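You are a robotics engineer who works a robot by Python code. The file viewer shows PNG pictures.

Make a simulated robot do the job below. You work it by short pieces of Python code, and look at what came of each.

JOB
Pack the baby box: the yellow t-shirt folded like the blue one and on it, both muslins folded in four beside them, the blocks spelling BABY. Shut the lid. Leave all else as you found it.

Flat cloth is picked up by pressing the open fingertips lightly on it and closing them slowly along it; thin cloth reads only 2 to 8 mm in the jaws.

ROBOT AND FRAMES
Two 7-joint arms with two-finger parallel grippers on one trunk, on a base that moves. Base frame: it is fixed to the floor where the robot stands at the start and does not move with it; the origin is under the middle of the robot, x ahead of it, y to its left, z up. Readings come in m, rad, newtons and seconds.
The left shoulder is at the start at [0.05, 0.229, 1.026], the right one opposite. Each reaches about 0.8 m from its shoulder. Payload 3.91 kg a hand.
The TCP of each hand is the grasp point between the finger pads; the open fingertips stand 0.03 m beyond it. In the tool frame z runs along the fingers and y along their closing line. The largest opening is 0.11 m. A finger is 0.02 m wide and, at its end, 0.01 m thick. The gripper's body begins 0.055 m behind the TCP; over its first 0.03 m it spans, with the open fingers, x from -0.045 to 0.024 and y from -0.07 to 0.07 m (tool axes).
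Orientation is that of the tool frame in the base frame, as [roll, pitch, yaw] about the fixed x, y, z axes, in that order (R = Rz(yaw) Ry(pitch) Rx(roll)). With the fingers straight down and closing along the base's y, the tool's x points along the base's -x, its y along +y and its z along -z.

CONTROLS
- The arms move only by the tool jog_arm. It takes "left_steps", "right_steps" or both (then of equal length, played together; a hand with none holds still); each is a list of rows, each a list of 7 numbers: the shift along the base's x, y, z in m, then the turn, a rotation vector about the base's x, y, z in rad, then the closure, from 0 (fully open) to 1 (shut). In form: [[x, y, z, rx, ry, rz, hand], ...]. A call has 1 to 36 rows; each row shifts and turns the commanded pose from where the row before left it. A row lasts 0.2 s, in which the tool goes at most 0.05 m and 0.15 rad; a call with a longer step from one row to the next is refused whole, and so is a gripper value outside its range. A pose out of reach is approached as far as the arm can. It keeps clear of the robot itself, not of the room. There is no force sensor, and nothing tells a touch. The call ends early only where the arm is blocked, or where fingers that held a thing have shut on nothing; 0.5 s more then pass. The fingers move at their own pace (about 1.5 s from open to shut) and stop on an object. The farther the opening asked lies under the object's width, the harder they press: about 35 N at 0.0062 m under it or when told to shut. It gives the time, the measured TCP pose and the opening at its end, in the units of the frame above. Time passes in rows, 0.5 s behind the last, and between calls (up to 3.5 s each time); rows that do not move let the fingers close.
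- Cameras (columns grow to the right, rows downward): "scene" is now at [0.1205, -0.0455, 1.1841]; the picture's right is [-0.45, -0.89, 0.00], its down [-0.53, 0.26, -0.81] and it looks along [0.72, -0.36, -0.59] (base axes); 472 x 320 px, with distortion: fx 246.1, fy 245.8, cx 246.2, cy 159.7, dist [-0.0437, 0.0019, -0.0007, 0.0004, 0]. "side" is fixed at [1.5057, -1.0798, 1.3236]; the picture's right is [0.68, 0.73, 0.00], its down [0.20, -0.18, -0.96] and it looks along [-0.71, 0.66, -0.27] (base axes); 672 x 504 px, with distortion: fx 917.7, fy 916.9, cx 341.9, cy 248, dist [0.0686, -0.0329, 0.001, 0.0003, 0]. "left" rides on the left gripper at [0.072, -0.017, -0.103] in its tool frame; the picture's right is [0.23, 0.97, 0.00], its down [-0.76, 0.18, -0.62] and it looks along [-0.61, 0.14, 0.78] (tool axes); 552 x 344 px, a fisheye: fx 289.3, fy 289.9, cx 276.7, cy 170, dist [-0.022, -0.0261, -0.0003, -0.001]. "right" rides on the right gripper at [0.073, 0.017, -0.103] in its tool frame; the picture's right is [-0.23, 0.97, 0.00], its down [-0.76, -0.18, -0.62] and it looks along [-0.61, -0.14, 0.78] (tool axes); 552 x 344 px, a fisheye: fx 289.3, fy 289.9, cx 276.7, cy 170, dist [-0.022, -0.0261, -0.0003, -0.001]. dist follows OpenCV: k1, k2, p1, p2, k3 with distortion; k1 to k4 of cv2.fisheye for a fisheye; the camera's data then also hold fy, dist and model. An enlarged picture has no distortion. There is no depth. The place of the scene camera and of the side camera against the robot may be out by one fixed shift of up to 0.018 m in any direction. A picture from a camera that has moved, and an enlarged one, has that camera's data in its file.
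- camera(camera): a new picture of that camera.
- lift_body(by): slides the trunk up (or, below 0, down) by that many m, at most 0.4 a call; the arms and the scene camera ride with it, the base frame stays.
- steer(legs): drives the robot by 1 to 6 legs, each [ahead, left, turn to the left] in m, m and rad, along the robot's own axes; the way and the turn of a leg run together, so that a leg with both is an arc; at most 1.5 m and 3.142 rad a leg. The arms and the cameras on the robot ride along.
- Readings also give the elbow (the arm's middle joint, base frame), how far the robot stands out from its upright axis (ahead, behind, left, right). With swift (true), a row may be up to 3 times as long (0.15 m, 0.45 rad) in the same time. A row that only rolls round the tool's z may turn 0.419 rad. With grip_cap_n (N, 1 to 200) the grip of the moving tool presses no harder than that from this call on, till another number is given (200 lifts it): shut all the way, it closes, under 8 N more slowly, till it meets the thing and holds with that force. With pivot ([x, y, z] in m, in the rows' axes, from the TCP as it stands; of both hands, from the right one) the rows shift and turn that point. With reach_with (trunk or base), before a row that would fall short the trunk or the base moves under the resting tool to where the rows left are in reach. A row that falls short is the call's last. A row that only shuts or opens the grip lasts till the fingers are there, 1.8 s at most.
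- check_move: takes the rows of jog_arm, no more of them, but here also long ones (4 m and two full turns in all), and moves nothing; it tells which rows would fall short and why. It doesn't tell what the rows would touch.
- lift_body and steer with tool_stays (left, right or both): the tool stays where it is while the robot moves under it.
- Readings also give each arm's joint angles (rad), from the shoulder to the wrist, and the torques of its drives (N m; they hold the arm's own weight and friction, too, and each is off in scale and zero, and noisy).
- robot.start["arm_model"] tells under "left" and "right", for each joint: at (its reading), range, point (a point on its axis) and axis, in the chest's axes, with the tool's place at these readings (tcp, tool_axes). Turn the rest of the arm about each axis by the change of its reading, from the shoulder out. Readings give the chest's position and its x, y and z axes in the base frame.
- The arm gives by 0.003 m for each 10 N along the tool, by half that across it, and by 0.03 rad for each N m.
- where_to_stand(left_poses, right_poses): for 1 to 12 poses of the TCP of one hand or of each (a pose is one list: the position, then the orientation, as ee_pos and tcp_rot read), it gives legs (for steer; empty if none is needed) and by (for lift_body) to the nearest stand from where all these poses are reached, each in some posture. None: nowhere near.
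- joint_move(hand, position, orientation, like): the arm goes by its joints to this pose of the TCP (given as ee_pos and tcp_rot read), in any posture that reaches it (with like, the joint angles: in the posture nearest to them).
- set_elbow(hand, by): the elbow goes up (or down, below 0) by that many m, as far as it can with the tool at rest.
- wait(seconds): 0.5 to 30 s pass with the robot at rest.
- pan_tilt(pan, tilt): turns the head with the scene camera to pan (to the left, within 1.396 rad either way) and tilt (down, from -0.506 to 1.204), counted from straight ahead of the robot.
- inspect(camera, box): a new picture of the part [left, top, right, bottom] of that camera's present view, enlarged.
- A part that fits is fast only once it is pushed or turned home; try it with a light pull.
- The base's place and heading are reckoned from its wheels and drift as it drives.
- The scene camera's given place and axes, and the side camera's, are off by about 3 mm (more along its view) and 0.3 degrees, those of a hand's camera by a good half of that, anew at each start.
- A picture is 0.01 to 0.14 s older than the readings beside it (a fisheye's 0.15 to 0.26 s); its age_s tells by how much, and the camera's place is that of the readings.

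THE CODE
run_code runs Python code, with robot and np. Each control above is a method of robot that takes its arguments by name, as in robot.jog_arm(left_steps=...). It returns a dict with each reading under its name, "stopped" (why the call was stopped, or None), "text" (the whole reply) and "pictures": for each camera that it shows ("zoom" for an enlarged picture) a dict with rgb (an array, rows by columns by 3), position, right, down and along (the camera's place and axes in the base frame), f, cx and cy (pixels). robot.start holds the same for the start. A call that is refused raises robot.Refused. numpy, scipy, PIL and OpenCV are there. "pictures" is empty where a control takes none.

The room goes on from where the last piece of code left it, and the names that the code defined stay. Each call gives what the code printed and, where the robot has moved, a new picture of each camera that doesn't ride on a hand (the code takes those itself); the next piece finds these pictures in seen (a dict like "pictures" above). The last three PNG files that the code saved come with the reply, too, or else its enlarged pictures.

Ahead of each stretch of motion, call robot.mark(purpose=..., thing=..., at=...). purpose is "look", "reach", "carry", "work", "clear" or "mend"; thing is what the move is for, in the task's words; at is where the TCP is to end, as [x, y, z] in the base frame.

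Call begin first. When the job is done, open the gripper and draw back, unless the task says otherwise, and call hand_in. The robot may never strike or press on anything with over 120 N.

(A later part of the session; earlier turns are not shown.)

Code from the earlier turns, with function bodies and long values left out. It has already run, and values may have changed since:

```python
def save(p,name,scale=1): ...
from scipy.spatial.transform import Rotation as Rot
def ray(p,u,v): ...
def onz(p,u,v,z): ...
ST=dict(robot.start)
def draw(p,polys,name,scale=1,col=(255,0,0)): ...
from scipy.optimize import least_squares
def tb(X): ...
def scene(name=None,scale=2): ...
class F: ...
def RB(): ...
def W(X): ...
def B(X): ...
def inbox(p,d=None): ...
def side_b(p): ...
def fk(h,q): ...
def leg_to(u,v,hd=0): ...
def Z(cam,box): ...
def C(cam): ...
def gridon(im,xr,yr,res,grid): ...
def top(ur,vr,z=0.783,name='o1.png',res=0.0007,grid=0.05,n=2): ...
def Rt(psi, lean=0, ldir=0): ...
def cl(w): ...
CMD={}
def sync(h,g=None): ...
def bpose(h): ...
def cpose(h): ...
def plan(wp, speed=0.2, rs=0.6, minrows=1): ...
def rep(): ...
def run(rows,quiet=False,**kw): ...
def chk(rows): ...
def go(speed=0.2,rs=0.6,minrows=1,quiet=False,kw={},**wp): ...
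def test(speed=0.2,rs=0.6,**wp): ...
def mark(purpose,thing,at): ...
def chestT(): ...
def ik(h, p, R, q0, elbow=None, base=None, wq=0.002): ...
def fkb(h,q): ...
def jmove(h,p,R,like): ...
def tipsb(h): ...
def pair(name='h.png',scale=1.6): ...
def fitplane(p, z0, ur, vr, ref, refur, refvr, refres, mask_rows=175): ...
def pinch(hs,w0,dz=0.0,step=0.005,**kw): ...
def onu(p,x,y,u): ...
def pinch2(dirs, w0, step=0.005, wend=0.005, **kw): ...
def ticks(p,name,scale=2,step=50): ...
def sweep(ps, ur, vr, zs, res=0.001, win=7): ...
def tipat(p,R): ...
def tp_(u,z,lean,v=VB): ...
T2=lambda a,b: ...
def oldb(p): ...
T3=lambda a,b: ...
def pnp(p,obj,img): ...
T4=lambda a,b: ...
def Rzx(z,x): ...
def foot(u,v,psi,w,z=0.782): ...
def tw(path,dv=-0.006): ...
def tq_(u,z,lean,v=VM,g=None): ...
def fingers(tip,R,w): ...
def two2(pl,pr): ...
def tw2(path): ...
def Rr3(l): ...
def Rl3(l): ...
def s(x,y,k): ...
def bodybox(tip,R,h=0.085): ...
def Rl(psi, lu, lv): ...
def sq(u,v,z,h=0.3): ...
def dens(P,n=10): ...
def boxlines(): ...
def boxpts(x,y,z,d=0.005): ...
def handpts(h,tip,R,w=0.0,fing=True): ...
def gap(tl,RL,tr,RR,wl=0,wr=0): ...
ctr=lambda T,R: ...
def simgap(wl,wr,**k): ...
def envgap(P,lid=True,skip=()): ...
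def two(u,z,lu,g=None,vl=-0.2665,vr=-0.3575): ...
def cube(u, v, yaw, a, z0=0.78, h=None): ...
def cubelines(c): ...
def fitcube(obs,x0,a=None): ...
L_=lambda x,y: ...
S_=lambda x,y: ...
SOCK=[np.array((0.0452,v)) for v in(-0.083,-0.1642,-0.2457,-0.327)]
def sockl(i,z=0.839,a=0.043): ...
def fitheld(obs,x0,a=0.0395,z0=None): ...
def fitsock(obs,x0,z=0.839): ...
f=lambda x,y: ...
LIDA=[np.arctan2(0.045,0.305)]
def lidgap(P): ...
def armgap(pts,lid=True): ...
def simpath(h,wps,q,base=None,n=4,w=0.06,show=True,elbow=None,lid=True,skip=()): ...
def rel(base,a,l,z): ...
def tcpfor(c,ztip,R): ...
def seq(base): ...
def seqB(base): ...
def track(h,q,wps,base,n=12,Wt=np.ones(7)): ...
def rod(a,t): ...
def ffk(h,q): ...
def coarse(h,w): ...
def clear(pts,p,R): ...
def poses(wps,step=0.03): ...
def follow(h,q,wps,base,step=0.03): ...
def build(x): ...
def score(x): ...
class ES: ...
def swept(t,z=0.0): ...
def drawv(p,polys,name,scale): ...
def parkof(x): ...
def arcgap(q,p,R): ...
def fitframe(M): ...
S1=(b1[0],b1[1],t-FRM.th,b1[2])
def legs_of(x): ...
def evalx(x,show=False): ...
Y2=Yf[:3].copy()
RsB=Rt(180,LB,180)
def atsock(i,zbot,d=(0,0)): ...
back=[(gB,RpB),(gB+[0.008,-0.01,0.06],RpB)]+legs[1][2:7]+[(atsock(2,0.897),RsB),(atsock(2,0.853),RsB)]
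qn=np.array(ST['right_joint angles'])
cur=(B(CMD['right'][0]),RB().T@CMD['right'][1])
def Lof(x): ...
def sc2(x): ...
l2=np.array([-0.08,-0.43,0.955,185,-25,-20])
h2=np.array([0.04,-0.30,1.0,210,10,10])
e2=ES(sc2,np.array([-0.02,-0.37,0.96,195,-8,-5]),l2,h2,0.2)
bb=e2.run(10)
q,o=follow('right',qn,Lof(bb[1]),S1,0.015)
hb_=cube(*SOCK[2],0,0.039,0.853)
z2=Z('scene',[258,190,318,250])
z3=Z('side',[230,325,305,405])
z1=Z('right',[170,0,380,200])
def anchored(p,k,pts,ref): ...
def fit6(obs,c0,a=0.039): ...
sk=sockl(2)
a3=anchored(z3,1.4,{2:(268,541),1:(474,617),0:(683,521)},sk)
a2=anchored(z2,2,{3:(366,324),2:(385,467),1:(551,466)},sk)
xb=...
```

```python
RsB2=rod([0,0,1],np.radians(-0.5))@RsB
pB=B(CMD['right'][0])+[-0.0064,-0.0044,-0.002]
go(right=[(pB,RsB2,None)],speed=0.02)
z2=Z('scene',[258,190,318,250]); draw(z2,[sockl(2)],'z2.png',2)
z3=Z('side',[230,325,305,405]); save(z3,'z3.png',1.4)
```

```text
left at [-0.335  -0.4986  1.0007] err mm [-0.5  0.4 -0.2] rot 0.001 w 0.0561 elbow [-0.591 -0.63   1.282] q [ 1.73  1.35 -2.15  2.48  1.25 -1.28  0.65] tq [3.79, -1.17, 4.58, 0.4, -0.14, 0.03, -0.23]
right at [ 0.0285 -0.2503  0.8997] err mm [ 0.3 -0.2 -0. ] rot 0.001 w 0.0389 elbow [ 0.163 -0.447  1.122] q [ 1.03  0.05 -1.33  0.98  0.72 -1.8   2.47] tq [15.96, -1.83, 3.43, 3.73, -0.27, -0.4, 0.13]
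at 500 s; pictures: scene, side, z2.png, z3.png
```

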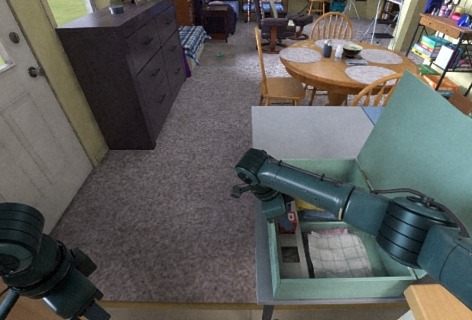

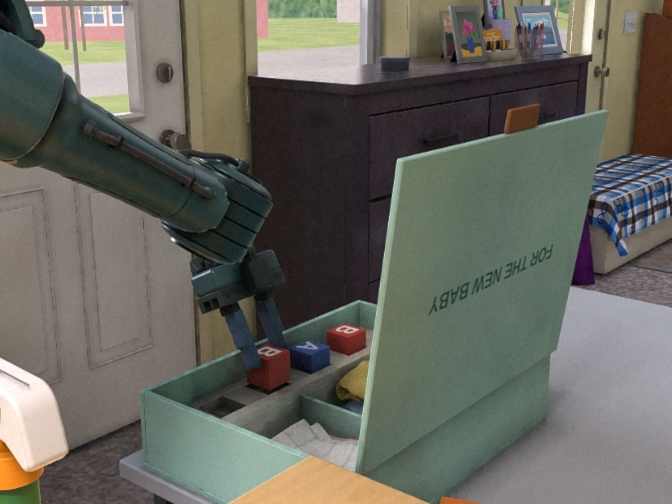

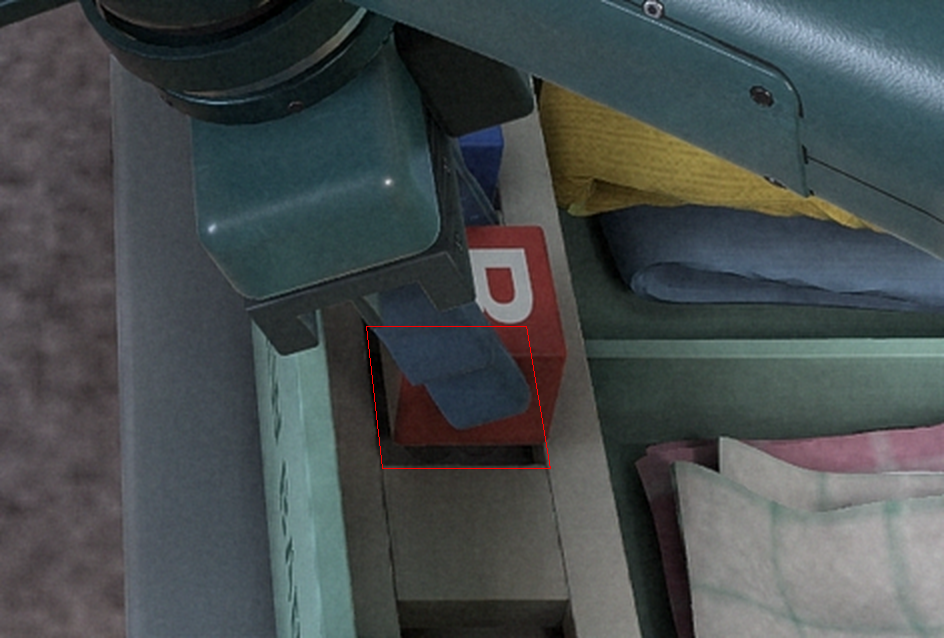

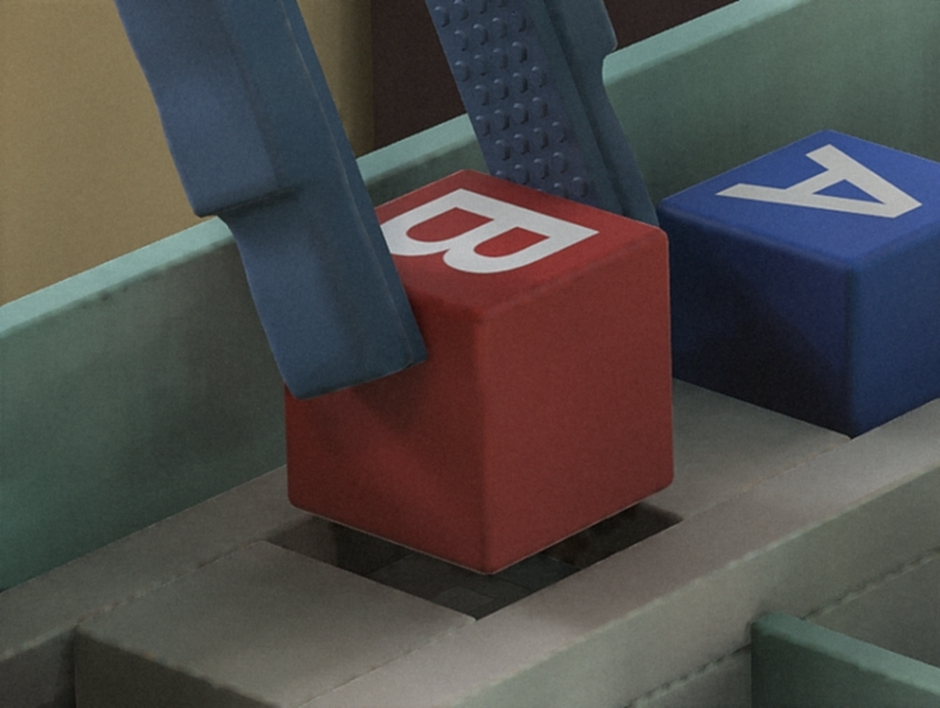

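```python
a3=anchored(z3,1.4,{2:(268,541),1:(474,617),0:(683,521)},sk); a2=anchored(z2,2,{3:(366,324),2:(385,467),1:(551,466)},sk)
xb=fit6([(a3,1.4,{6:(288,502),5:(487,577),4:(673,484),1:(483,313),0:(668,230),3:(464,167)}),(a2,2,{6:(391,445),5:(547,444),1:(567,356),0:(542,225)})],(*SOCK[2],0.865))
off=xb[:2]-SOCK[2]; zb_=xb[2]-0.0195; print('offset',off,'bottom',zb_)
if np.abs(off).max()<0.0025:
    pB=B(CMD['right'][0])+[-off[0],-off[1],0]
    go(right=[(pB+[0,0,-0.003],None,None),(pB+[0,0,0.828-zb_],None,None)],speed=[0.015,0.025])
    z3=Z('side',[230,335,305,405]); save(z3,'z3.png',1.2)
    z2=Z('scene',[258,190,318,250]); save(z2,'z2.png',1.5)
```

```text
cam shift [ 0.0086 -0.0108  0.0011] 0.93
  cam shift [-0.0002 -0.0003 -0.0004] 0.31
  centre [ 0.0454 -0.2445  0.8639] rot deg [0.33 0.16 0.52] rms 0.38
offset [0.00024916 0.00120016] bottom 0.8444018648064012
left at [-0.335  -0.4987  1.0007] err mm [-0.5  0.3 -0.2] rot 0.001 w 0.0561 elbow [-0.591 -0.63   1.282] q [ 1.73  1.35 -2.15  2.48  1.25 -1.28  0.65] tq [4.29, -1.44, 4.48, -0.13, -0.08, 0.04, -0.19]
right at [ 0.0282 -0.252   0.8837] err mm [ 0.2 -0.7  0.4] rot 0.002 w 0.0389 elbow [ 0.159 -0.449  1.12 ] q [ 1.02  0.04 -1.37  0.94  0.74 -1.75  2.48] tq [15.5, -2.33, 3.09, 3.18, -0.33, -0.46, 0.0]
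at 502 s; pictures: scene, side, z3.png, z2.png
```

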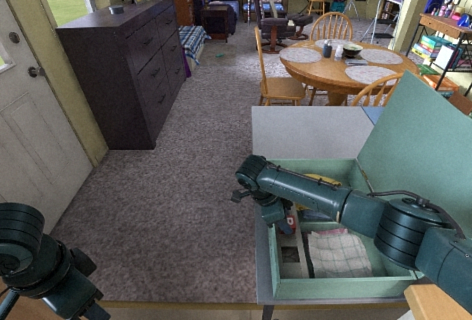

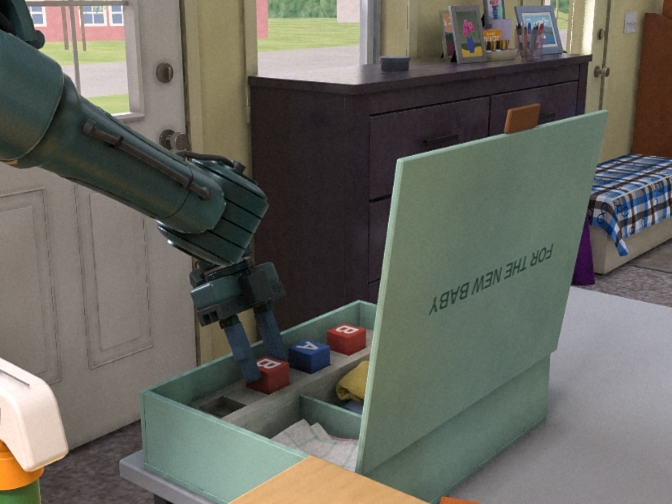

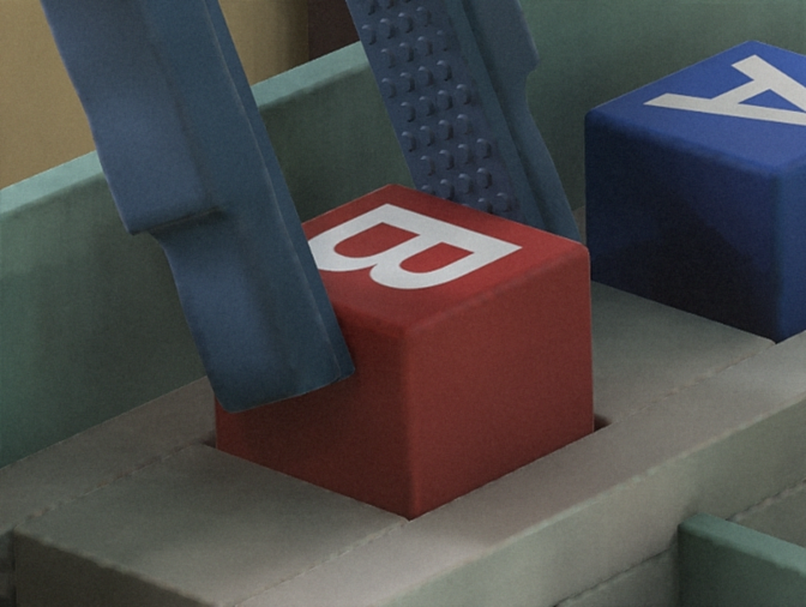

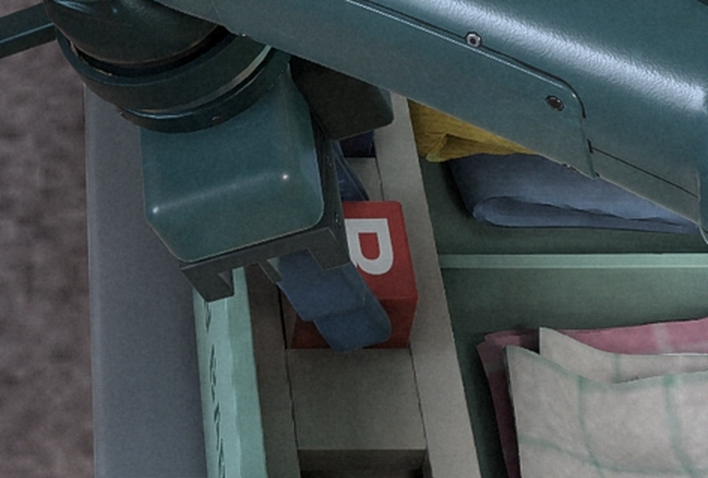

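```python
qn=np.array(ST['right_joint angles']); cur=(B(CMD['right'][0]),RB().T@CMD['right'][1])
upY=np.array([np.cos(np.radians(Y2[2])),np.sin(np.radians(Y2[2])),0])
def legsY(x):
    L=x[0]; RpY=Rt(Y2[2],L,Y2[2]); RsY=Rt(0,L,0)
    gy=tipat(np.array((*Y2[:2],0.802))-0.003*upY,RpY); hy=gy-0.06*RpY[:,2]
    sy=lambda zb:tipat((SOCK[3][0]-0.003,SOCK[3][1],zb+0.022),RsY)
    W_=lambda y:((y[0],y[1],y[2]),Rl(y[3],y[4],y[5]))
    w=[W_(x[1+6*i:7+6*i]) for i in range(7)]
    out=[cur,(cur[0]+[-0.01,-0.005,0.06],cur[1]),w[0],w[1],w[2],w[3],w[4],(hy,RpY),(gy,RpY)]
    ret=[(gy,RpY),(hy,RpY),w[4],w[3],w[5],w[6],(sy(0.90),RsY),(sy(0.852),RsY)]
    return out,ret
xY=np.array([22, -0.023,-0.43,0.961,195,3,-19, 0.18,-0.46,0.995,240,-2,-2, 0.38,-0.511,0.995,290,0,-6, 0.49,-0.50,0.995,330,14,-8, 0.45,-0.37,0.965,370,12,0, 0.36,-0.52,0.995,300,5,-6, 0.17,-0.46,0.995,320,5,0])
dY=np.array([8]+[0.06,0.04,0.02,25,15,15]*7); loY=xY-dY; hiY=xY+dY
for i in (2,3,5,6): loY[1+6*i+2]=0.985
loY[1+2]=0.955; loY[1+6*4+2]=0.95
def evalY(x,show=False):
    q=qn; O=[]
    for L in legsY(x):
        q,o=follow('right',q,L,S1,0.03); O.append(o)
        if show: print('min [arm-lid,hand-lid,island,bottle,box,limit]',o[:,:6].min(0).round(3),'at',o[:,:6].argmin(0),'of',len(o),'q',q.round(2))
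    return np.concatenate(O)
def scY(x):
    try: O=evalY(x)
    except Exception: return -9
    m=np.minimum(O[:,:5],0.08).ravel(); sm=-0.006*np.log(np.exp(-m/0.006).sum())
    return sm-0.3*max(0,0.1-O[:,5].min())-0.00015*len(O)
evalY(xY,True)
eY=ES(scY,xY,loY,hiY,0.15); bY=eY.run(80); print(bY[0],bY[1][0]); print(bY[1][1:].reshape(-1,6).round(3)); O=evalY(bY[1],True)
```

```text
min [arm-lid,hand-lid,island,bottle,box,limit] [0.01  0.023 0.032 0.088 0.019 0.1  ] at [50 50 44 21 50  1] of 51 q [ 0.93  0.88 -1.39  0.8   1.86 -1.26 -2.17]
min [arm-lid,hand-lid,island,bottle,box,limit] [0.015 0.028 0.032 0.084 0.027 0.087] at [ 0  0  5 24 36 23] of 37 q [ 0.87  0.7  -1.26  1.67  1.28 -1.16 -0.71]
-0.007385736488165184 21.140506293050528
[[-1.20000e-02 -4.08000e-01  9.60000e-01  1.90744e+02  5.85000e-01
  -4.74900e+00]
 [ 1.90000e-01 -4.64000e-01  9.86000e-01  2.30341e+02  9.59500e+00
  -3.80800e+00]
 [ 3.66000e-01 -5.15000e-01  9.90000e-01  2.78047e+02  2.29000e-01
  -9.25500e+00]
 [ 4.33000e-01 -4.82000e-01  9.92000e-01  3.34566e+02  1.21970e+01
  -6.08100e+00]
 [ 4.42000e-01 -3.42000e-01  9.80000e-01  3.56354e+02  1.93830e+01
   8.09000e-01]
 [ 3.31000e-01 -5.37000e-01  1.00400e+00  3.23697e+02  1.30450e+01
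   3.16500e+00]
 [ 1.71000e-01 -4.55000e-01  9.99000e-01  3.40949e+02  4.07400e+00
   1.75100e+00]]
min [arm-lid,hand-lid,island,bottle,box,limit] [0.012 0.021 0.048 0.073 0.019 0.1  ] at [47 47 47 15 47  1] of 48 q [ 0.79  0.86 -1.07  0.83  1.63 -1.34 -2.14]
min [arm-lid,hand-lid,island,bottle,box,limit] [0.017 0.026 0.051 0.057 0.027 0.111] at [ 0  0  7 19 28 17] of 29 q [ 0.65  0.61 -0.94  1.67  1.12 -1.36 -0.78]
at 502 s; pictures: none, as the robot has not moved
```

```python
a_,R_,pts=fkb('right',qn); ax5=ffk('right',qn)[3][4]@(RB().T@chestT()[1]).T
def sil(p,a,b,r):
    d=(b-a)/np.linalg.norm(b-a); n=np.cross(d,(a+b)/2-p['position']); n/=np.linalg.norm(n); return [np.linspace(a+sg*r*n,b+sg*r*n,6) for sg in(-1,1)]
zz=Z('scene',[225,135,472,300]); e0=pts[4]-0.1*ax5
draw(zz,sil(zz,e0,pts[5],0.04)+[pts[3:4],pts[5:6]],'zz.png',2.2)
o=O[47]; q=o[12:19]; a,Rm_,P,ax=ffk('right',q); A=rod([0,0,1],S1[2]); P=P@A.T+[S1[0],S1[1],S1[3]]; ax=ax@A.T
F=np.linspace(P[4]-0.1*ax[4],P[5],30); g=lidgap(F); print('forearm axis to lid',g.min().round(3),'at',g.argmin(),F[g.argmin()].round(3),'wrist',P[5].round(3),g[-1].round(3),'elbow',P[3].round(3))
```

```text
forearm axis to lid 0.075 at 15 [ 0.421 -0.418  1.066] wrist [ 0.434 -0.284  1.007] 0.097 elbow [ 0.389 -0.553  1.133]
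at 502 s; pictures: zz.png
```

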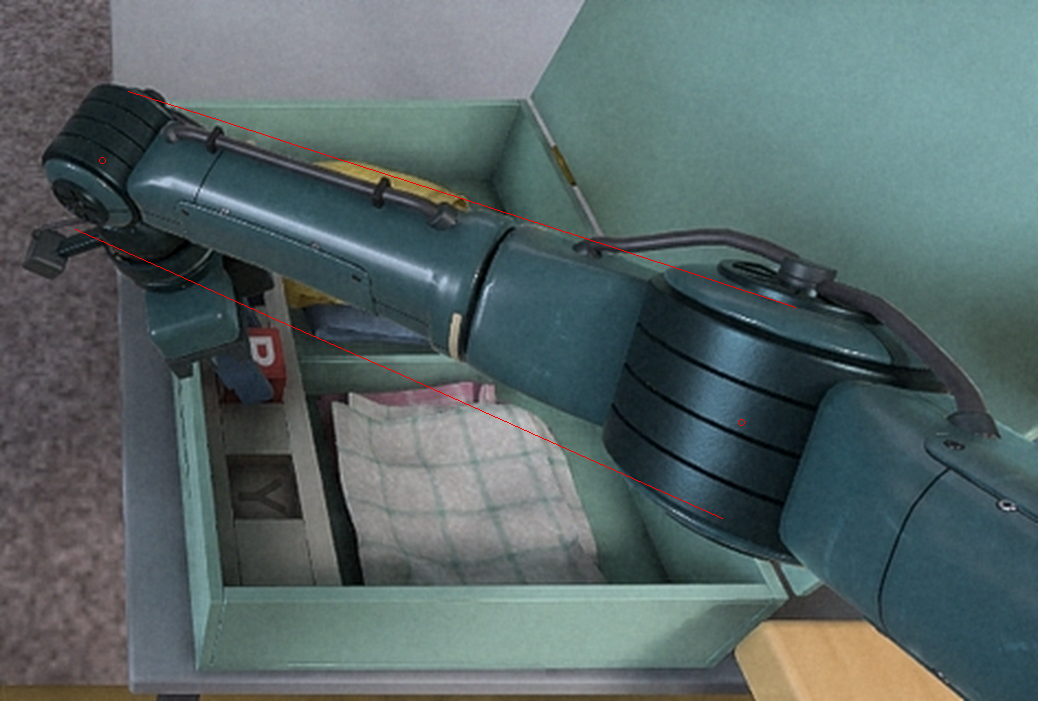

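```python
outY,retY=legsY(bY[1])
t=test(right=[(p,R,None) for p,R in outY[1:]],speed=0.2)
if 'every row' in t:
    mark('clear','second red B block',outY[1][0])
    go(right=[(None,None,cl(0.056))],minrows=3,quiet=True)
    mark('reach','orange Y block behind the lid',outY[-1][0])
    go(right=[(p,R,None) for p,R in outY[1:4]],speed=[0.12,0.18,0.2])
    q,o=follow('right',np.array(ST['right_joint angles']),outY[3:],(*S1[:3],ST['chest position'][2]),0.02); print('pred',q.round(2),o[:,:6].min(0).round(3))
    if o[:,0].min()>0.005 and o[:,3].min()>0.03 and o[:,5].min()>0.04:
        go(right=[(p,R,cl(0.06)) for p,R in outY[4:-1]],speed=[0.2,0.2,0.18,0.12])
        RpY=outY[-1][1]
        zy=Z('right',[200,10,360,170]); draw(zy,cubelines(cube(*Y2,0.039))+fingers(outY[-1][0]+0.03*RpY[:,2],RpY,0.06),'zy.png',1.6)
        save(C('right'),'r.png',1.6)
```

```text
37 rows: every row is in reach
left at [-0.335  -0.4986  1.0009] err mm [-0.5  0.4  0. ] rot 0.001 w 0.0561 elbow [-0.591 -0.63   1.281] q [ 1.73  1.35 -2.15  2.48  1.25 -1.28  0.65] tq [3.97, -1.75, 4.78, 0.38, -0.18, 0.02, -0.15]
right at [ 0.1898 -0.4645  0.9857] err mm [-0.1 -0.7 -0.3] rot 0.001 w 0.0558 elbow [ 0.464 -0.65   1.216] q [ 0.7   1.34 -1.08  2.37  1.21 -1.27  1.7 ] tq [6.75, 6.06, 3.82, 3.29, 0.02, 0.0, 0.15]
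pred [ 0.8   0.86 -1.09  0.83  1.65 -1.33 -2.14] [0.011 0.021 0.048 0.075 0.019 0.118]
left at [-0.3348 -0.4987  1.0009] err mm [-0.3  0.3  0. ] rot 0.000 w 0.0561 elbow [-0.591 -0.63   1.281] q [ 1.73  1.35 -2.15  2.48  1.25 -1.28  0.65] tq [4.39, -0.5, 4.62, -0.35, -0.07, 0.07, -0.2]
right at [ 0.3905 -0.3014  0.8858] err mm [ 0.1 -0.6 -0.1] rot 0.001 w 0.0588 elbow [ 0.407 -0.557  1.16 ] q [ 0.88  0.94 -1.08  0.9   1.65 -1.44 -2.11] tq [11.98, 8.09, 3.75, 2.67, 0.26, -0.19, 0.13]
at 512 s; pictures: scene, side, zy.png, r.png
```

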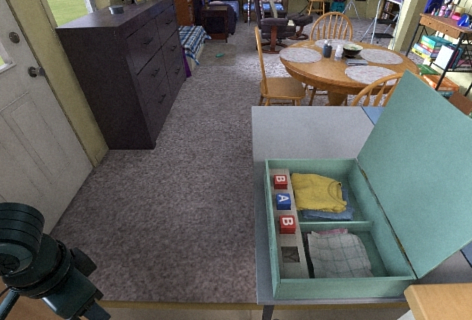

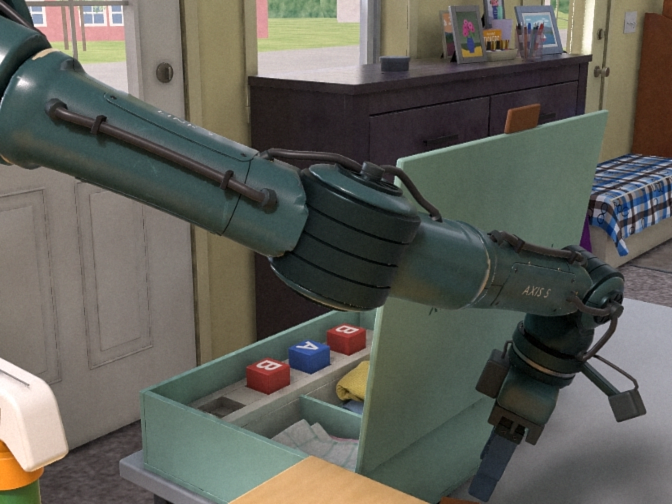

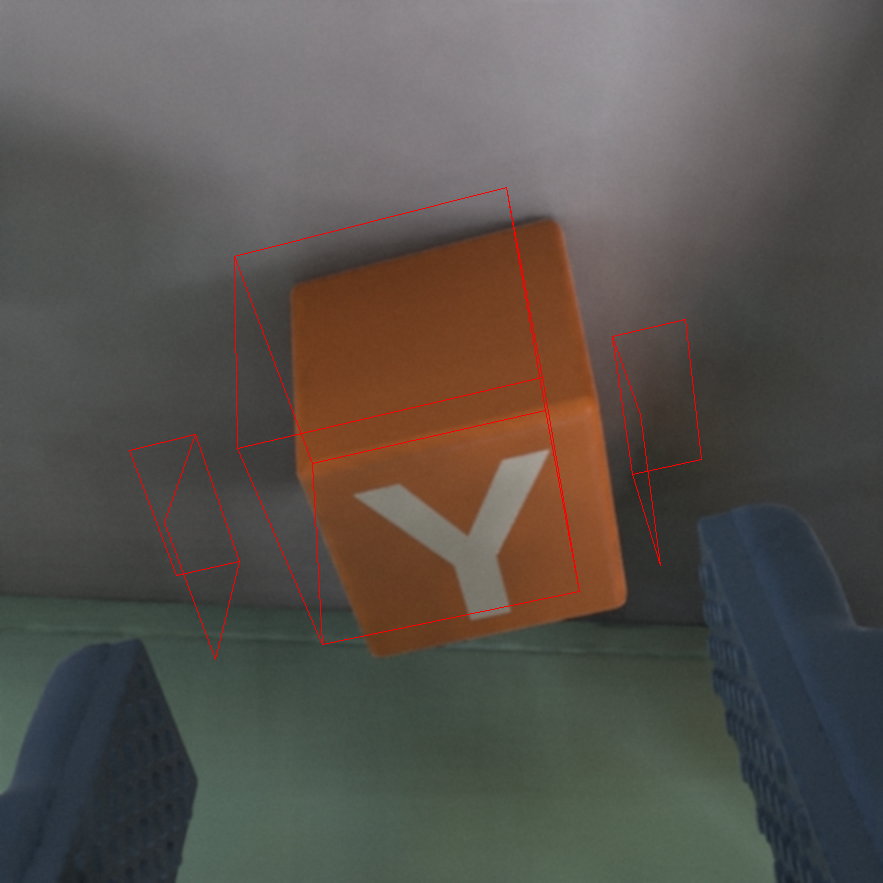

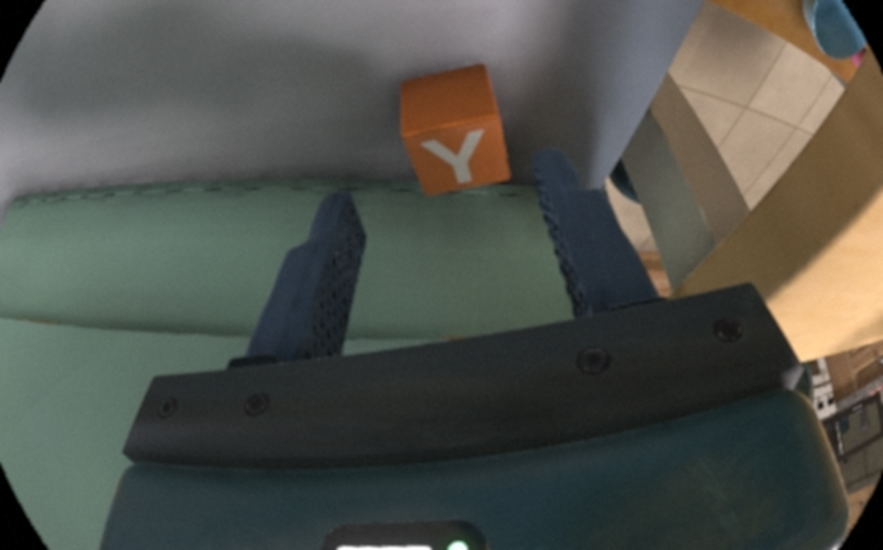

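```python
ob=[(zy,1.6,{0:(296,468),1:(597,398),2:(629,604),3:(372,659),4:(289,286),5:(558,216)})]
f1=fitheld(ob,[*Y2,0.78],a=0.039); f2=fitheld(ob,[*Y2,0.78],a=0.039,z0=0.78)
pr=C('right')
print('wall foot',[onz(zy,*s(x,y,1.6),0.78).round(4) for x,y in[(0,595),(705,630)]])
print('rim',[onz(pr,*s(x,y,1.6),0.88).round(4) for x,y in[(50,321),(230,336),(450,339)]])
```

```text
[ 0.3592 -0.3192 21.1746  0.7793] rms 0.46
   [ 0.3598 -0.3191 21.1787  0.78  ] rms 0.48
wall foot [array([ 0.3035, -0.2464,  0.78  ]), array([ 0.3012, -0.3801,  0.78  ])]
rim [array([ 0.3221, -0.119 ,  0.88  ]), array([ 0.3168, -0.222 ,  0.88  ]), array([ 0.3147, -0.3163,  0.88  ])]
at 512 s; pictures: none, as the robot has not moved
```

```python
Y2=f2[:3].copy(); upY=np.array([np.cos(np.radians(Y2[2])),np.sin(np.radians(Y2[2])),0])
outY,retY=legsY(bY[1]); gy,RpY=outY[-1]; RsY=retY[-1][1]
corr=np.array([-0.004,-0.003,0.003])
retY=retY[:-2]+[(retY[-2][0]+corr,RsY),(retY[-1][0]+corr+[0,0,0.002],RsY)]
cur=(B(CMD['right'][0]),RB().T@CMD['right'][1])
q,o=follow('right',np.array(ST['right_joint angles']),[cur,(gy,RpY)],S1,0.02); q,o=follow('right',q,retY,S1,0.02); print('pred',q.round(2),o[:,:6].min(0).round(3))
P_,R_=poses(retY[1:],0.02); blk=(cube(*Y2,0.0395)-gy)@RpY
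print('block/hand gaps',min((envgap(np.concatenate([blk@R.T+p,handpts('right',p+0.03*R[:,2],R,0.04)]),skip=('table',)) for p,R in zip(P_,R_)),key=lambda g:g[1]))
t=test(right=[(p,R,None) for p,R in retY],speed=0.18)
if 'every row' in t:
    go(right=[(gy-0.035*RpY[:,2],RpY,None),(gy,RpY,None)],speed=0.07,quiet=True)
    go(right=[(None,None,cl(0.028))],minrows=4)
    mark('carry','orange Y block to the last socket',retY[-1][0]-[0,0,0.025])
    go(right=[(p,R,None) for p,R in retY[1:]],speed=[0.1,0.16,0.2,0.2,0.2,0.17,0.08])
    hb_=cube(*SOCK[3],0,0.039,0.853)
    z2=Z('scene',[262,215,322,275]); draw(z2,cubelines(hb_)+[sockl(3)],'z2.png',2)
    z3=Z('side',[185,345,260,425]); draw(z3,cubelines(hb_)+[sockl(3)],'z3.png',1.4)
    z1=Z('right',[170,0,380,200]); draw(z1,cubelines(hb_)+[sockl(3)],'z1.png',1.4)
```

```text
pred [ 0.69  0.63 -1.    1.7   1.14 -1.33 -0.74] [0.019 0.021 0.045 0.064 0.022 0.109]
block/hand gaps ('front', 0.0134)
28 rows: every row is in reach
left at [-0.3349 -0.4987  1.0008] err mm [-0.4  0.3 -0.1] rot 0.001 w 0.0561 elbow [-0.591 -0.63   1.281] q [ 1.73  1.35 -2.15  2.48  1.25 -1.28  0.65] tq [4.28, -1.4, 4.73, -0.07, -0.08, -0.03, -0.16]
right at [ 0.3671 -0.3169  0.8292] err mm [ 0.  -0.6 -0.8] rot 0.003 w 0.0389 elbow [ 0.395 -0.562  1.135] q [ 0.77  0.89 -1.08  0.89  1.64 -1.32 -2.12] tq [12.09, 7.72, 3.52, 2.23, 0.31, -0.25, 0.05]
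left at [-0.3349 -0.4986  1.0008] err mm [-0.3  0.4 -0.1] rot 0.001 w 0.0561 elbow [-0.591 -0.63   1.281] q [ 1.74  1.35 -2.15  2.48  1.25 -1.28  0.65] tq [3.84, -0.92, 4.32, -0.11, -0.16, 0.08, -0.22]
right at [ 0.0486 -0.3303  0.9059] err mm [-0.4 -0.3 -1.1] rot 0.003 w 0.0389 elbow [ 0.336 -0.537  1.089] q [ 0.72  0.64 -1.04  1.7   1.16 -1.31 -0.73] tq [12.09, 2.39, 4.61, 4.8, 0.19, 0.28, 0.11]
at 520 s; pictures: scene, side, z2.png, z3.png, z1.png
```

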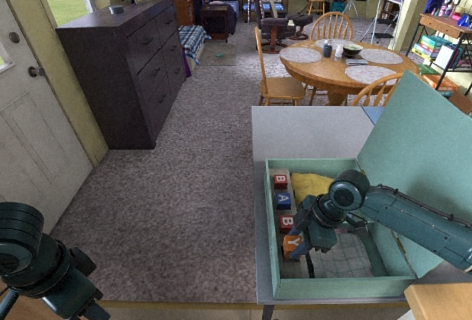

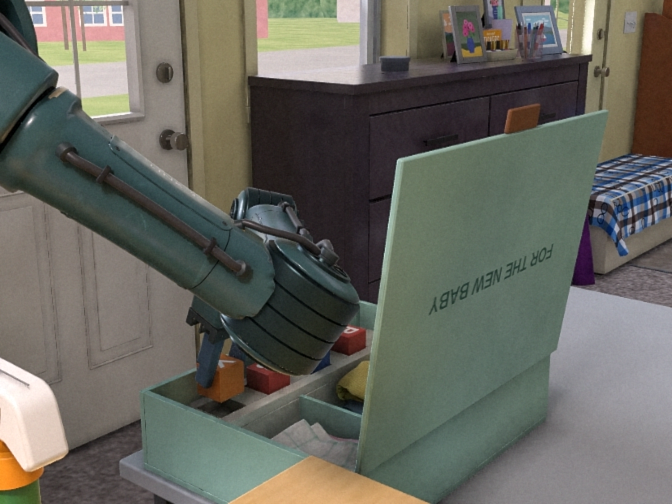

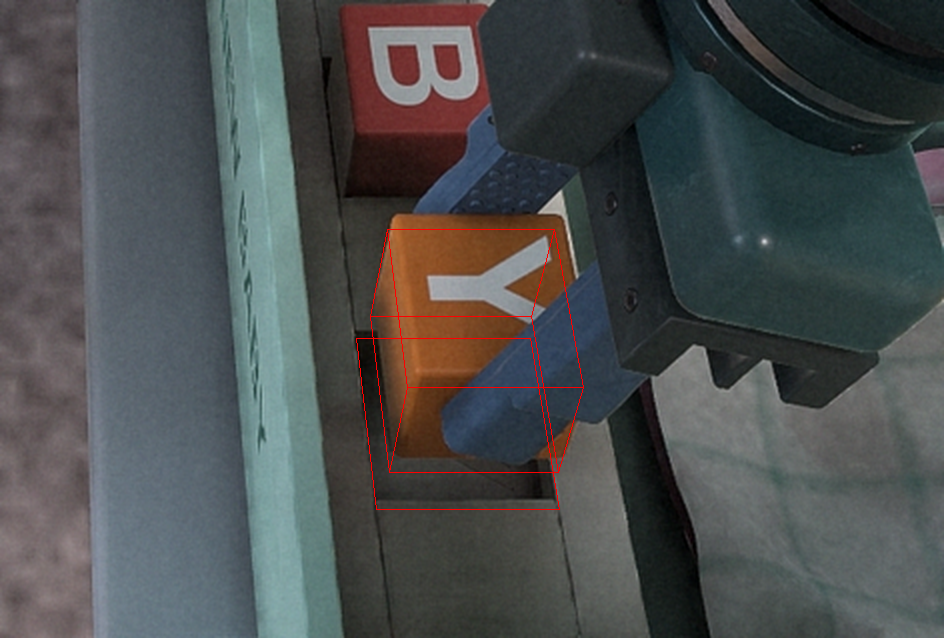

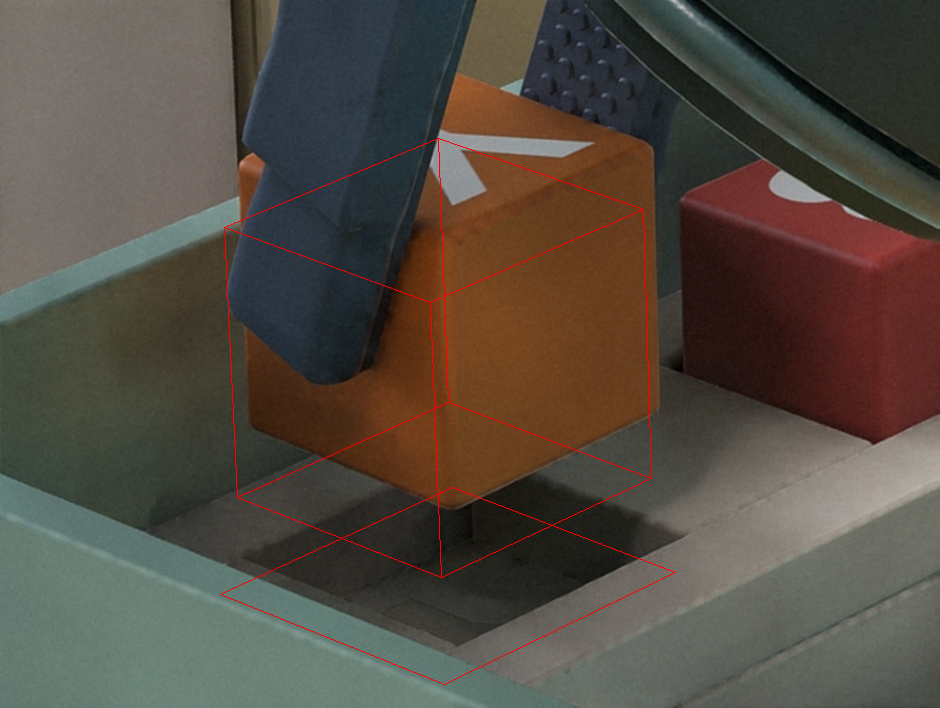

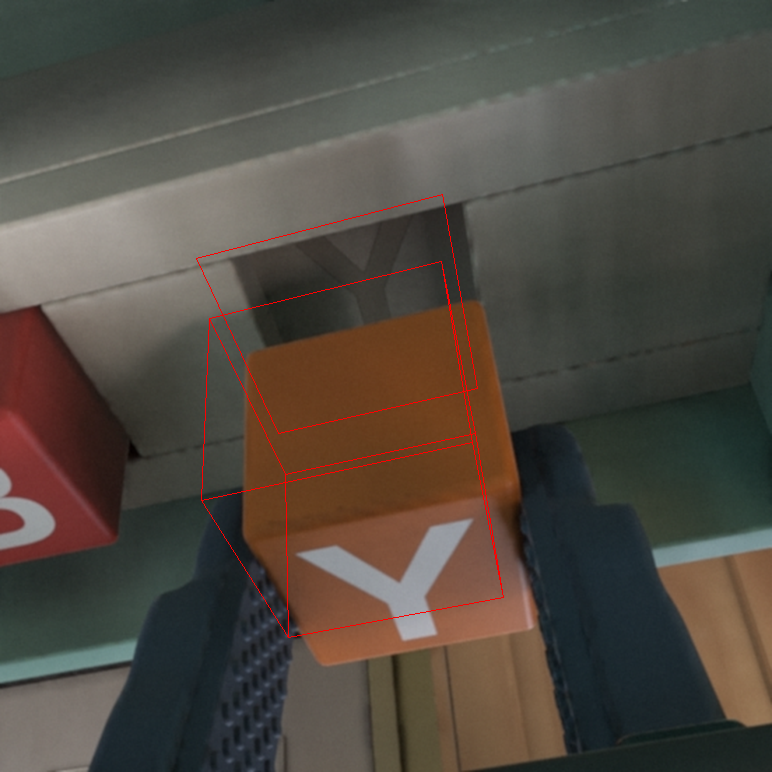

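```python
sk=sockl(3)
a3=anchored(z3,1.4,{2:(230,562),1:(453,646),0:(689,537)},sk); a2=anchored(z2,2,{3:(355,331),2:(376,501),1:(556,499)},sk)
xy_=fit6([(a3,1.4,{6:(249,426),5:(453,513),4:(660,412),1:(444,236),0:(654,144),2:(237,159)}),(a2,2,{6:(391,458),5:(561,459),3:(391,214),0:(563,214),2:(408,371)})],(*SOCK[3],0.875))
print('offset',xy_[:2]-SOCK[3],'bottom',xy_[2]-0.0195)
print('hand'); h_=fit6([(z1,1.4,{0:(243,535),1:(519,474),2:(535,630),3:(322,667),4:(247,351),5:(483,297)})],(*SOCK[3],0.875))
print([onz(z1,*s(*xy,1.4),0.839).round(4) for xy in[(231,260),(465,204),(42,307),(139,456)]])
```

```text
cam shift [-0.0017 -0.0006 -0.0055] 0.35
  cam shift [-0.0003 -0.0033  0.0024] 0.24
  centre [ 0.0459 -0.3276  0.8772] rot deg [ 0.15  0.41 -0.35] rms 0.6
offset [ 0.00068249 -0.00056637] bottom 0.8576643555476119
hand
  centre [ 0.0413 -0.3319  0.8776] rot deg [ 0.12  1.3  -0.59] rms 0.36
[array([ 0.0648, -0.311 ,  0.839 ]), array([ 0.0641, -0.3519,  0.839 ]), array([ 0.0651, -0.2755,  0.839 ]), array([ 0.0261, -0.2747,  0.839 ])]
at 520 s; pictures: none, as the robot has not moved
```

```python
pY=B(CMD['right'][0])+[-0.0004,0.0005,0]
go(right=[(pY+[0,0,-0.014],None,None),(pY+[0,0,-0.0297],None,None)],speed=[0.04,0.025])
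z3=Z('side',[185,360,260,430]); save(z3,'z3.png',1.2)
z2=Z('scene',[262,205,322,275]); save(z2,'z2.png',1.5)
```

```text
left at [-0.3349 -0.4986  1.0008] err mm [-0.3  0.4 -0.1] rot 0.001 w 0.0561 elbow [-0.591 -0.63   1.281] q [ 1.74  1.35 -2.15  2.48  1.25 -1.28  0.65] tq [3.49, -1.4, 4.86, 0.02, -0.08, 0.02, -0.15]
right at [ 0.0489 -0.3299  0.8768] err mm [ 0.2 -0.4 -0.5] rot 0.004 w 0.0389 elbow [ 0.331 -0.541  1.08 ] q [ 0.69  0.61 -1.06  1.63  1.13 -1.25 -0.77] tq [11.31, 2.17, 4.36, 4.72, 0.23, 0.26, 0.02]
at 521 s; pictures: scene, side, z3.png, z2.png
```

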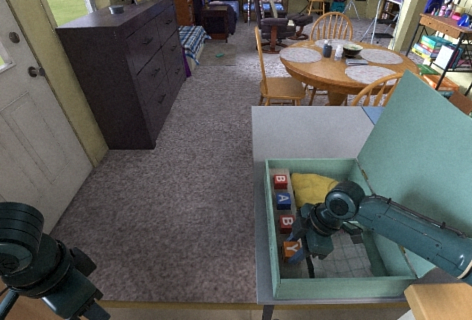

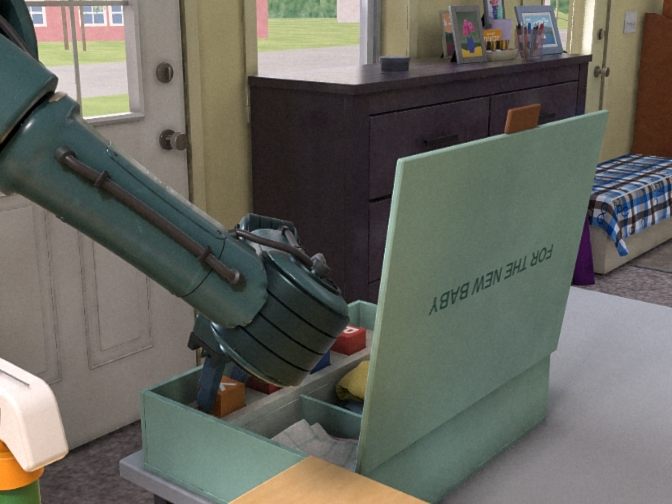

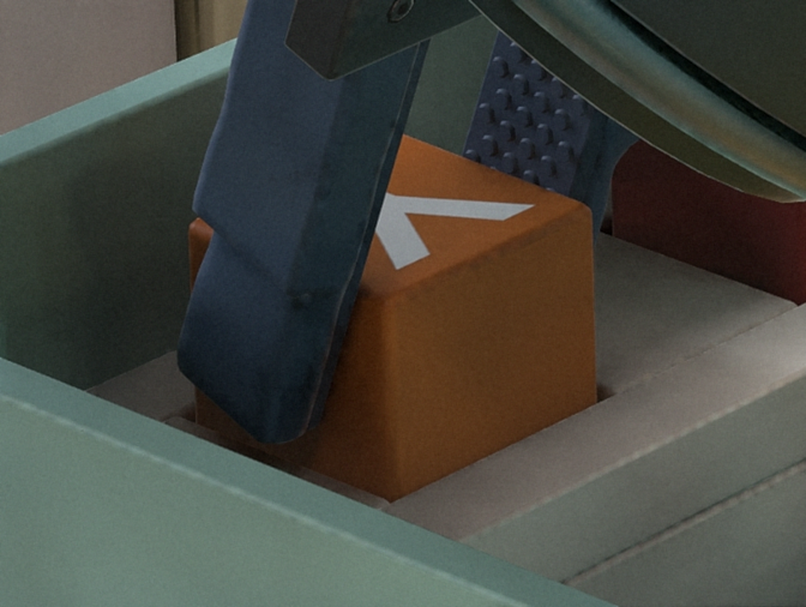

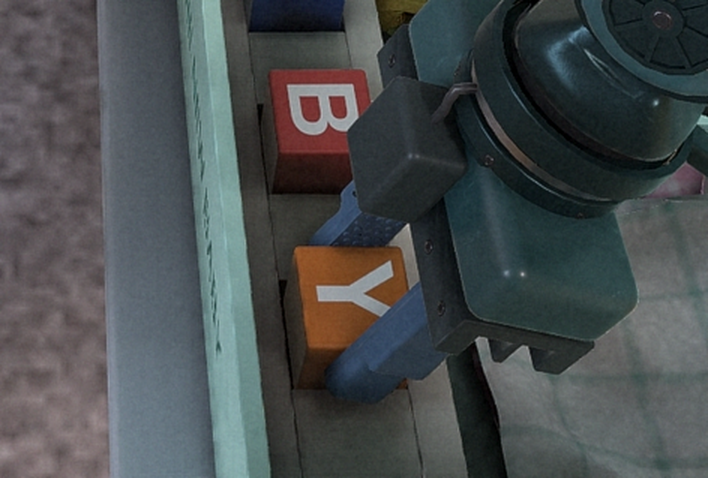

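```python
qn=np.array(ST['right_joint angles']); cur=(B(CMD['right'][0]),RB().T@CMD['right'][1])
HG=np.array([0.307,0,0.882])
def lidpose(th,beta,r=0.323,n=0.003,v=-0.202,back=0.0):
    t,b_=np.radians(th),np.radians(beta); rr=np.array([-np.cos(t),0,np.sin(t)]); nn=np.array([np.sin(t),0,np.cos(t)]); vv=np.array([0,1.,0])
    R=Rzx(-rr*np.cos(b_)+vv*np.sin(b_),rr*np.sin(b_)+vv*np.cos(b_)); tip=HG+r*rr+n*nn+v*vv
    return tip-(0.03+back)*R[:,2],R
print(lidpose(99,55)[0]+0.03*lidpose(99,55)[1][:,2],lidpose(99,55)[1].round(2))
def closing(q,b0_,b1_,base,show=True):
    ths=np.linspace(99,0,23); W_=[lidpose(t,b0_+(b1_-b0_)*(99-t)/99) for t in ths]; out=[]; a0=LIDA[0]
    for i in range(len(ths)-1):
        LIDA[0]=np.radians(ths[i+1]-90); q,o=follow('right',q,W_[i:i+2],base,0.05); out.append(o[-1])
    LIDA[0]=a0; out=np.array(out)
    if show: print(out[::3,[0,2,3,4,5]].round(3).T); print(out[::3,12:].round(2)); print('elbow',out[::7,9:12].round(2).tolist())
    return q,out
def reachL(x):
    W_=lambda y:((y[0],y[1],y[2]),Rl(y[3],y[4],y[5]))
    return [cur,(cur[0]+[0.012,0,0.06],cur[1]),W_(x[0:6]),W_(x[6:12]),lidpose(99,x[12],back=0.06)]
xL=np.array([0.12,-0.27,1.10,30,5,-25, 0.24,-0.26,1.27,70,5,-45, 52.])
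q,o=follow('right',qn,reachL(xL),S1); print(q.round(2),o[:,:6].min(0).round(3),o[-1,9:12].round(2))
q,o=follow('right',q,[lidpose(99,52,back=0.06),lidpose(99,52)],S1); q,o=closing(q,52,58,S1)
```

```text
[ 0.3604914  -0.202       1.20055403] [[ 0.13  0.99 -0.09]
 [ 0.57 -0.    0.82]
 [ 0.81 -0.16 -0.57]]
[ 1.15  1.58 -0.85  1.94  1.43 -0.97 -2.64] [0.016 0.018 0.117 0.108 0.024 0.365] [ 0.48 -0.7   1.29]
[[0.081 0.066 0.05  0.039 0.031 0.027 0.025 0.028]
 [0.288 0.269 0.252 0.235 0.215 0.198 0.19  0.197]
 [0.109 0.121 0.14  0.158 0.17  0.175 0.177 0.179]
 [0.309 0.308 0.297 0.26  0.209 0.146 0.099 0.043]
 [0.465 0.454 0.398 0.201 0.098 0.076 0.133 0.136]]
[[ 1.15  1.37 -0.9   1.9   1.17 -1.01 -2.54]
 [ 1.22  1.16 -0.97  2.06  0.81 -1.32 -2.38]
 [ 1.26  0.89 -1.13  2.11  0.52 -1.61 -2.34]
 [ 1.28  0.63 -1.34  2.03  0.27 -1.81 -2.35]
 [ 1.25  0.39 -1.55  1.85  0.1  -1.91 -2.37]
 [ 1.19  0.18 -1.74  1.58 -0.02 -1.93 -2.39]
 [ 1.07 -0.03 -1.91  1.21 -0.09 -1.87 -2.42]
 [ 0.87 -0.26 -2.07  0.64 -0.16 -1.69 -2.45]]
elbow [[0.47, -0.64, 1.26], [0.38, -0.49, 1.22], [0.22, -0.43, 1.17], [0.07, -0.49, 1.08]]
at 521 s; pictures: none, as the robot has not moved
```

```python
qg,_=follow('right',qn,reachL(xL)+[lidpose(99,52)],S1)
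def closing2(q,bs,base):
    ths=np.linspace(99,0,23); W_=[lidpose(t,np.interp(t,[0,35,99],bs[::-1])) for t in ths]; out=[]; a0=LIDA[0]
    for i in range(len(ths)-1):
        LIDA[0]=np.radians(ths[i+1]-90); q,o=follow('right',q,W_[i:i+2],base,0.05); out.append(o[-1])
    LIDA[0]=a0; return q,np.array(out)
for zc in (1.279,1.22,1.17):
    base=(*S1[:3],zc)
    for bs in [(45,45,45),(52,52,52),(58,58,58),(50,42,58)]:
        q,e,_=ik('right',*lidpose(99,bs[0]),qg,base=base); q,o=closing2(q,bs,base)
        print(zc,bs,o[:,[0,2,4,5]].min(0).round(3),'q6',o[:,17].min().round(2),'end',q.round(2))
```

```text
1.279 (45, 45, 45) [ 0.05   0.226  0.094 -0.109] q6 -2.01 end [ 0.87 -0.4  -2.12  0.39  0.08 -1.75 -2.46]
1.279 (52, 52, 52) [ 0.034  0.202  0.062 -0.17 ] q6 -1.97 end [ 0.81 -0.41 -2.08  0.33 -0.09 -1.62 -2.45]
1.279 (58, 58, 58) [0.02  0.18  0.041 0.094] q6 -1.91 end [ 0.85 -0.25 -2.02  0.63 -0.22 -1.68 -2.47]
1.279 (50, 42, 58) [ 0.032  0.208  0.046 -0.026] q6 -2.03 end [ 0.9  -0.28 -2.2   0.63 -0.02 -1.69 -2.4 ]
1.22 (45, 45, 45) [ 0.042  0.206  0.061 -0.056] q6 -2.06 end [ 1.02 -0.37 -2.17  0.6   0.2  -1.85 -2.48]
1.22 (52, 52, 52) [ 0.026  0.181  0.044 -0.02 ] q6 -2.03 end [ 1.05 -0.24 -2.11  0.84  0.06 -1.87 -2.49]
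1.22 (58, 58, 58) [0.014 0.159 0.031 0.028] q6 -1.98 end [ 1.04 -0.14 -2.06  1.   -0.08 -1.86 -2.52]
1.22 (50, 42, 58) [ 0.023  0.181  0.037 -0.072] q6 -2.08 end [ 1.12 -0.19 -2.22  1.    0.11 -1.86 -2.42]
1.17 (45, 45, 45) [ 0.036  0.189  0.052 -0.084] q6 -2.09 end [ 1.2  -0.29 -2.17  0.89  0.31 -1.98 -2.48]
1.17 (52, 52, 52) [ 0.02   0.166  0.037 -0.052] q6 -2.06 end [ 1.21 -0.19 -2.13  1.07  0.17 -1.98 -2.5 ]
1.17 (58, 58, 58) [ 0.008  0.144  0.025 -0.012] q6 -2.02 end [ 1.2  -0.1  -2.09  1.2   0.04 -1.95 -2.53]
1.17 (50, 42, 58) [ 0.018  0.168  0.033 -0.093] q6 -2.1 end [ 1.27 -0.16 -2.22  1.2   0.21 -1.94 -2.43]
at 521 s; pictures: none, as the robot has not moved
```

```python
def lidpose(th,beta,r=0.323,n=0.003,v=-0.206,back=0.0):
    t,b_=np.radians(th),np.radians(beta); rr=np.array([-np.cos(t),0,np.sin(t)]); nn=np.array([np.sin(t),0,np.cos(t)]); vv=np.array([0,1.,0])
    R=Rzx(-rr*np.cos(b_)+vv*np.sin(b_),rr*np.sin(b_)+vv*np.cos(b_)); tip=HG+r*rr+n*nn+v*vv
    return tip-(0.03+back)*R[:,2],R
BT=57
def reachL(x):
    W_=lambda y:((y[0],y[1],y[2]),Rl(y[3],y[4],y[5]))
    return [cur,(cur[0]+[0.012,0,0.06],cur[1]),W_(x[0:6]),W_(x[6:12]),lidpose(99,BT,back=0.065)]
def evL(x,show=False):
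    q,o1=follow('right',qn,reachL(x),S1); q,_=follow('right',q,[lidpose(99,BT,back=0.065),lidpose(99,BT)],S1); q,o2=closing2(q,(BT,BT,BT),S1)
    if show: print(o1[:,:6].min(0).round(3),o1[:,:6].argmin(0),len(o1),o2[:,[0,2,4,5]].min(0).round(3),q.round(2))
    return min(o1[:,0].min(),o1[:-1,1].min(),0.045)+0.5*min(o2[:,0].min(),0.03)-0.3*max(0,0.1-min(o1[:,5].min(),o2[:,5].min()))-0.0004*len(o1)
xL=np.array([0.11,-0.29,1.10,30,5,-25, 0.24,-0.28,1.27,70,5,-45]); dL=np.array([.07,.07,.08,25,20,20]*2)
eL=ES(evL,xL,xL-dL,xL+dL,0.2); bL=eL.run(40); print(bL[0],bL[1].round(3)); evL(bL[1],True)
WL=reachL(bL[1])
print(test(right=[(p,R,None) for p,R in WL[1:]+[lidpose(99,BT)]],speed=0.25,rs=0.73))
```

```text
0.026321683123948655 [  0.118  -0.313   1.02   22.844 -15.    -38.714   0.307  -0.304   1.283
  73.934 -14.853 -58.779]
[0.031 0.028 0.118 0.103 0.024 0.126] [ 1 27  0 27  0 20] 28 [0.031 0.205 0.048 0.073] [ 0.9  -0.29 -2.19  0.63 -0.01 -1.71 -2.4 ]
24 rows: every row is in reach
every row is in reach
at 521 s; pictures: scene, side
```

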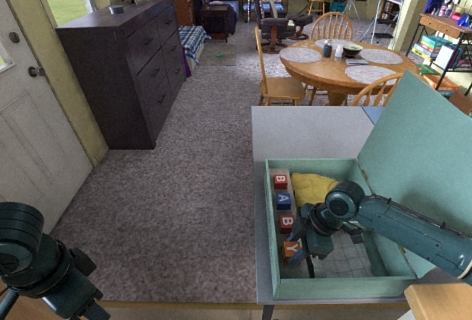

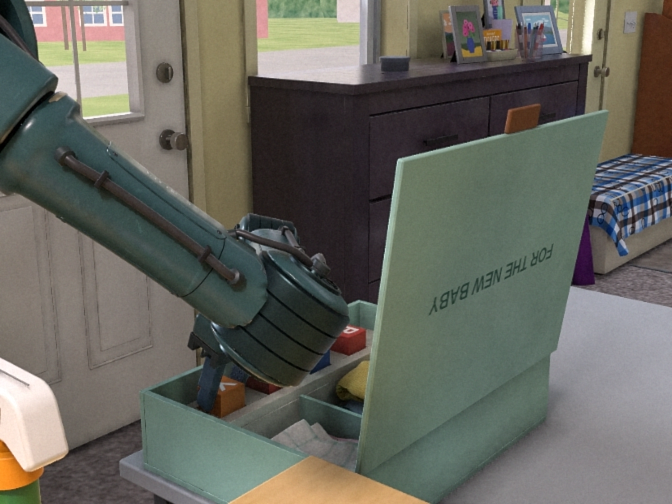

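```python
mark('clear','orange Y block',WL[1][0])
go(right=[(None,None,cl(0.056))],minrows=3,quiet=True)
mark('reach','tab of the lid',lidpose(99,BT)[0])
go(right=[(WL[1][0],WL[1][1],None)]+[(p,R,cl(0.045)) for p,R in WL[2:]],speed=[0.1,0.18,0.2,0.12])
print(ST['chest position'])
def lidlines(th):
    t=np.radians(th); rr=np.array([-np.cos(t),0,np.sin(t)]); nn=np.array([np.sin(t),0,np.cos(t)])
    f=lambda r,v,n:HG+r*rr+n*nn+[0,v,0]
    return [dens([f(0,0,0),f(.309,0,0),f(.309,-.41,0),f(0,-.41,0)],8)]+[dens([f(.309,-.174,n),f(.334,-.174,n),f(.334,-.234,n),f(.309,-.234,n)],3) for n in(0,.006)]
gp,gR=lidpose(99,BT)
z1=Z('right',[180,0,380,200]); draw(z1,lidlines(99)+fingers(gp+0.03*gR[:,2],gR,0.045),'z1.png',1.5)
zc=Z('scene',[255,150,425,305]); save(zc,'zc.png',2.4)
z3=Z('side',[185,305,380,430]); save(z3,'z3.png',1.4)
```

```text
left at [-0.3351 -0.4986  1.0008] err mm [-0.6  0.4 -0.1] rot 0.001 w 0.0561 elbow [-0.591 -0.63   1.281] q [ 1.73  1.35 -2.15  2.48  1.25 -1.28  0.65] tq [3.96, -1.83, 4.5, -0.08, -0.05, 0.01, -0.24]
right at [ 0.3685 -0.286   1.2518] err mm [-0.1 -0.4  0.1] rot 0.007 w 0.0442 elbow [ 0.476 -0.725  1.289] q [ 1.37  1.67 -1.13  2.04  1.36 -0.82 -2.56] tq [5.93, 3.16, 5.83, -0.23, -0.14, 0.83, 0.04]
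[0.63, -0.965, 1.278]
at 528 s; pictures: scene, side, z1.png, zc.png, z3.png
```

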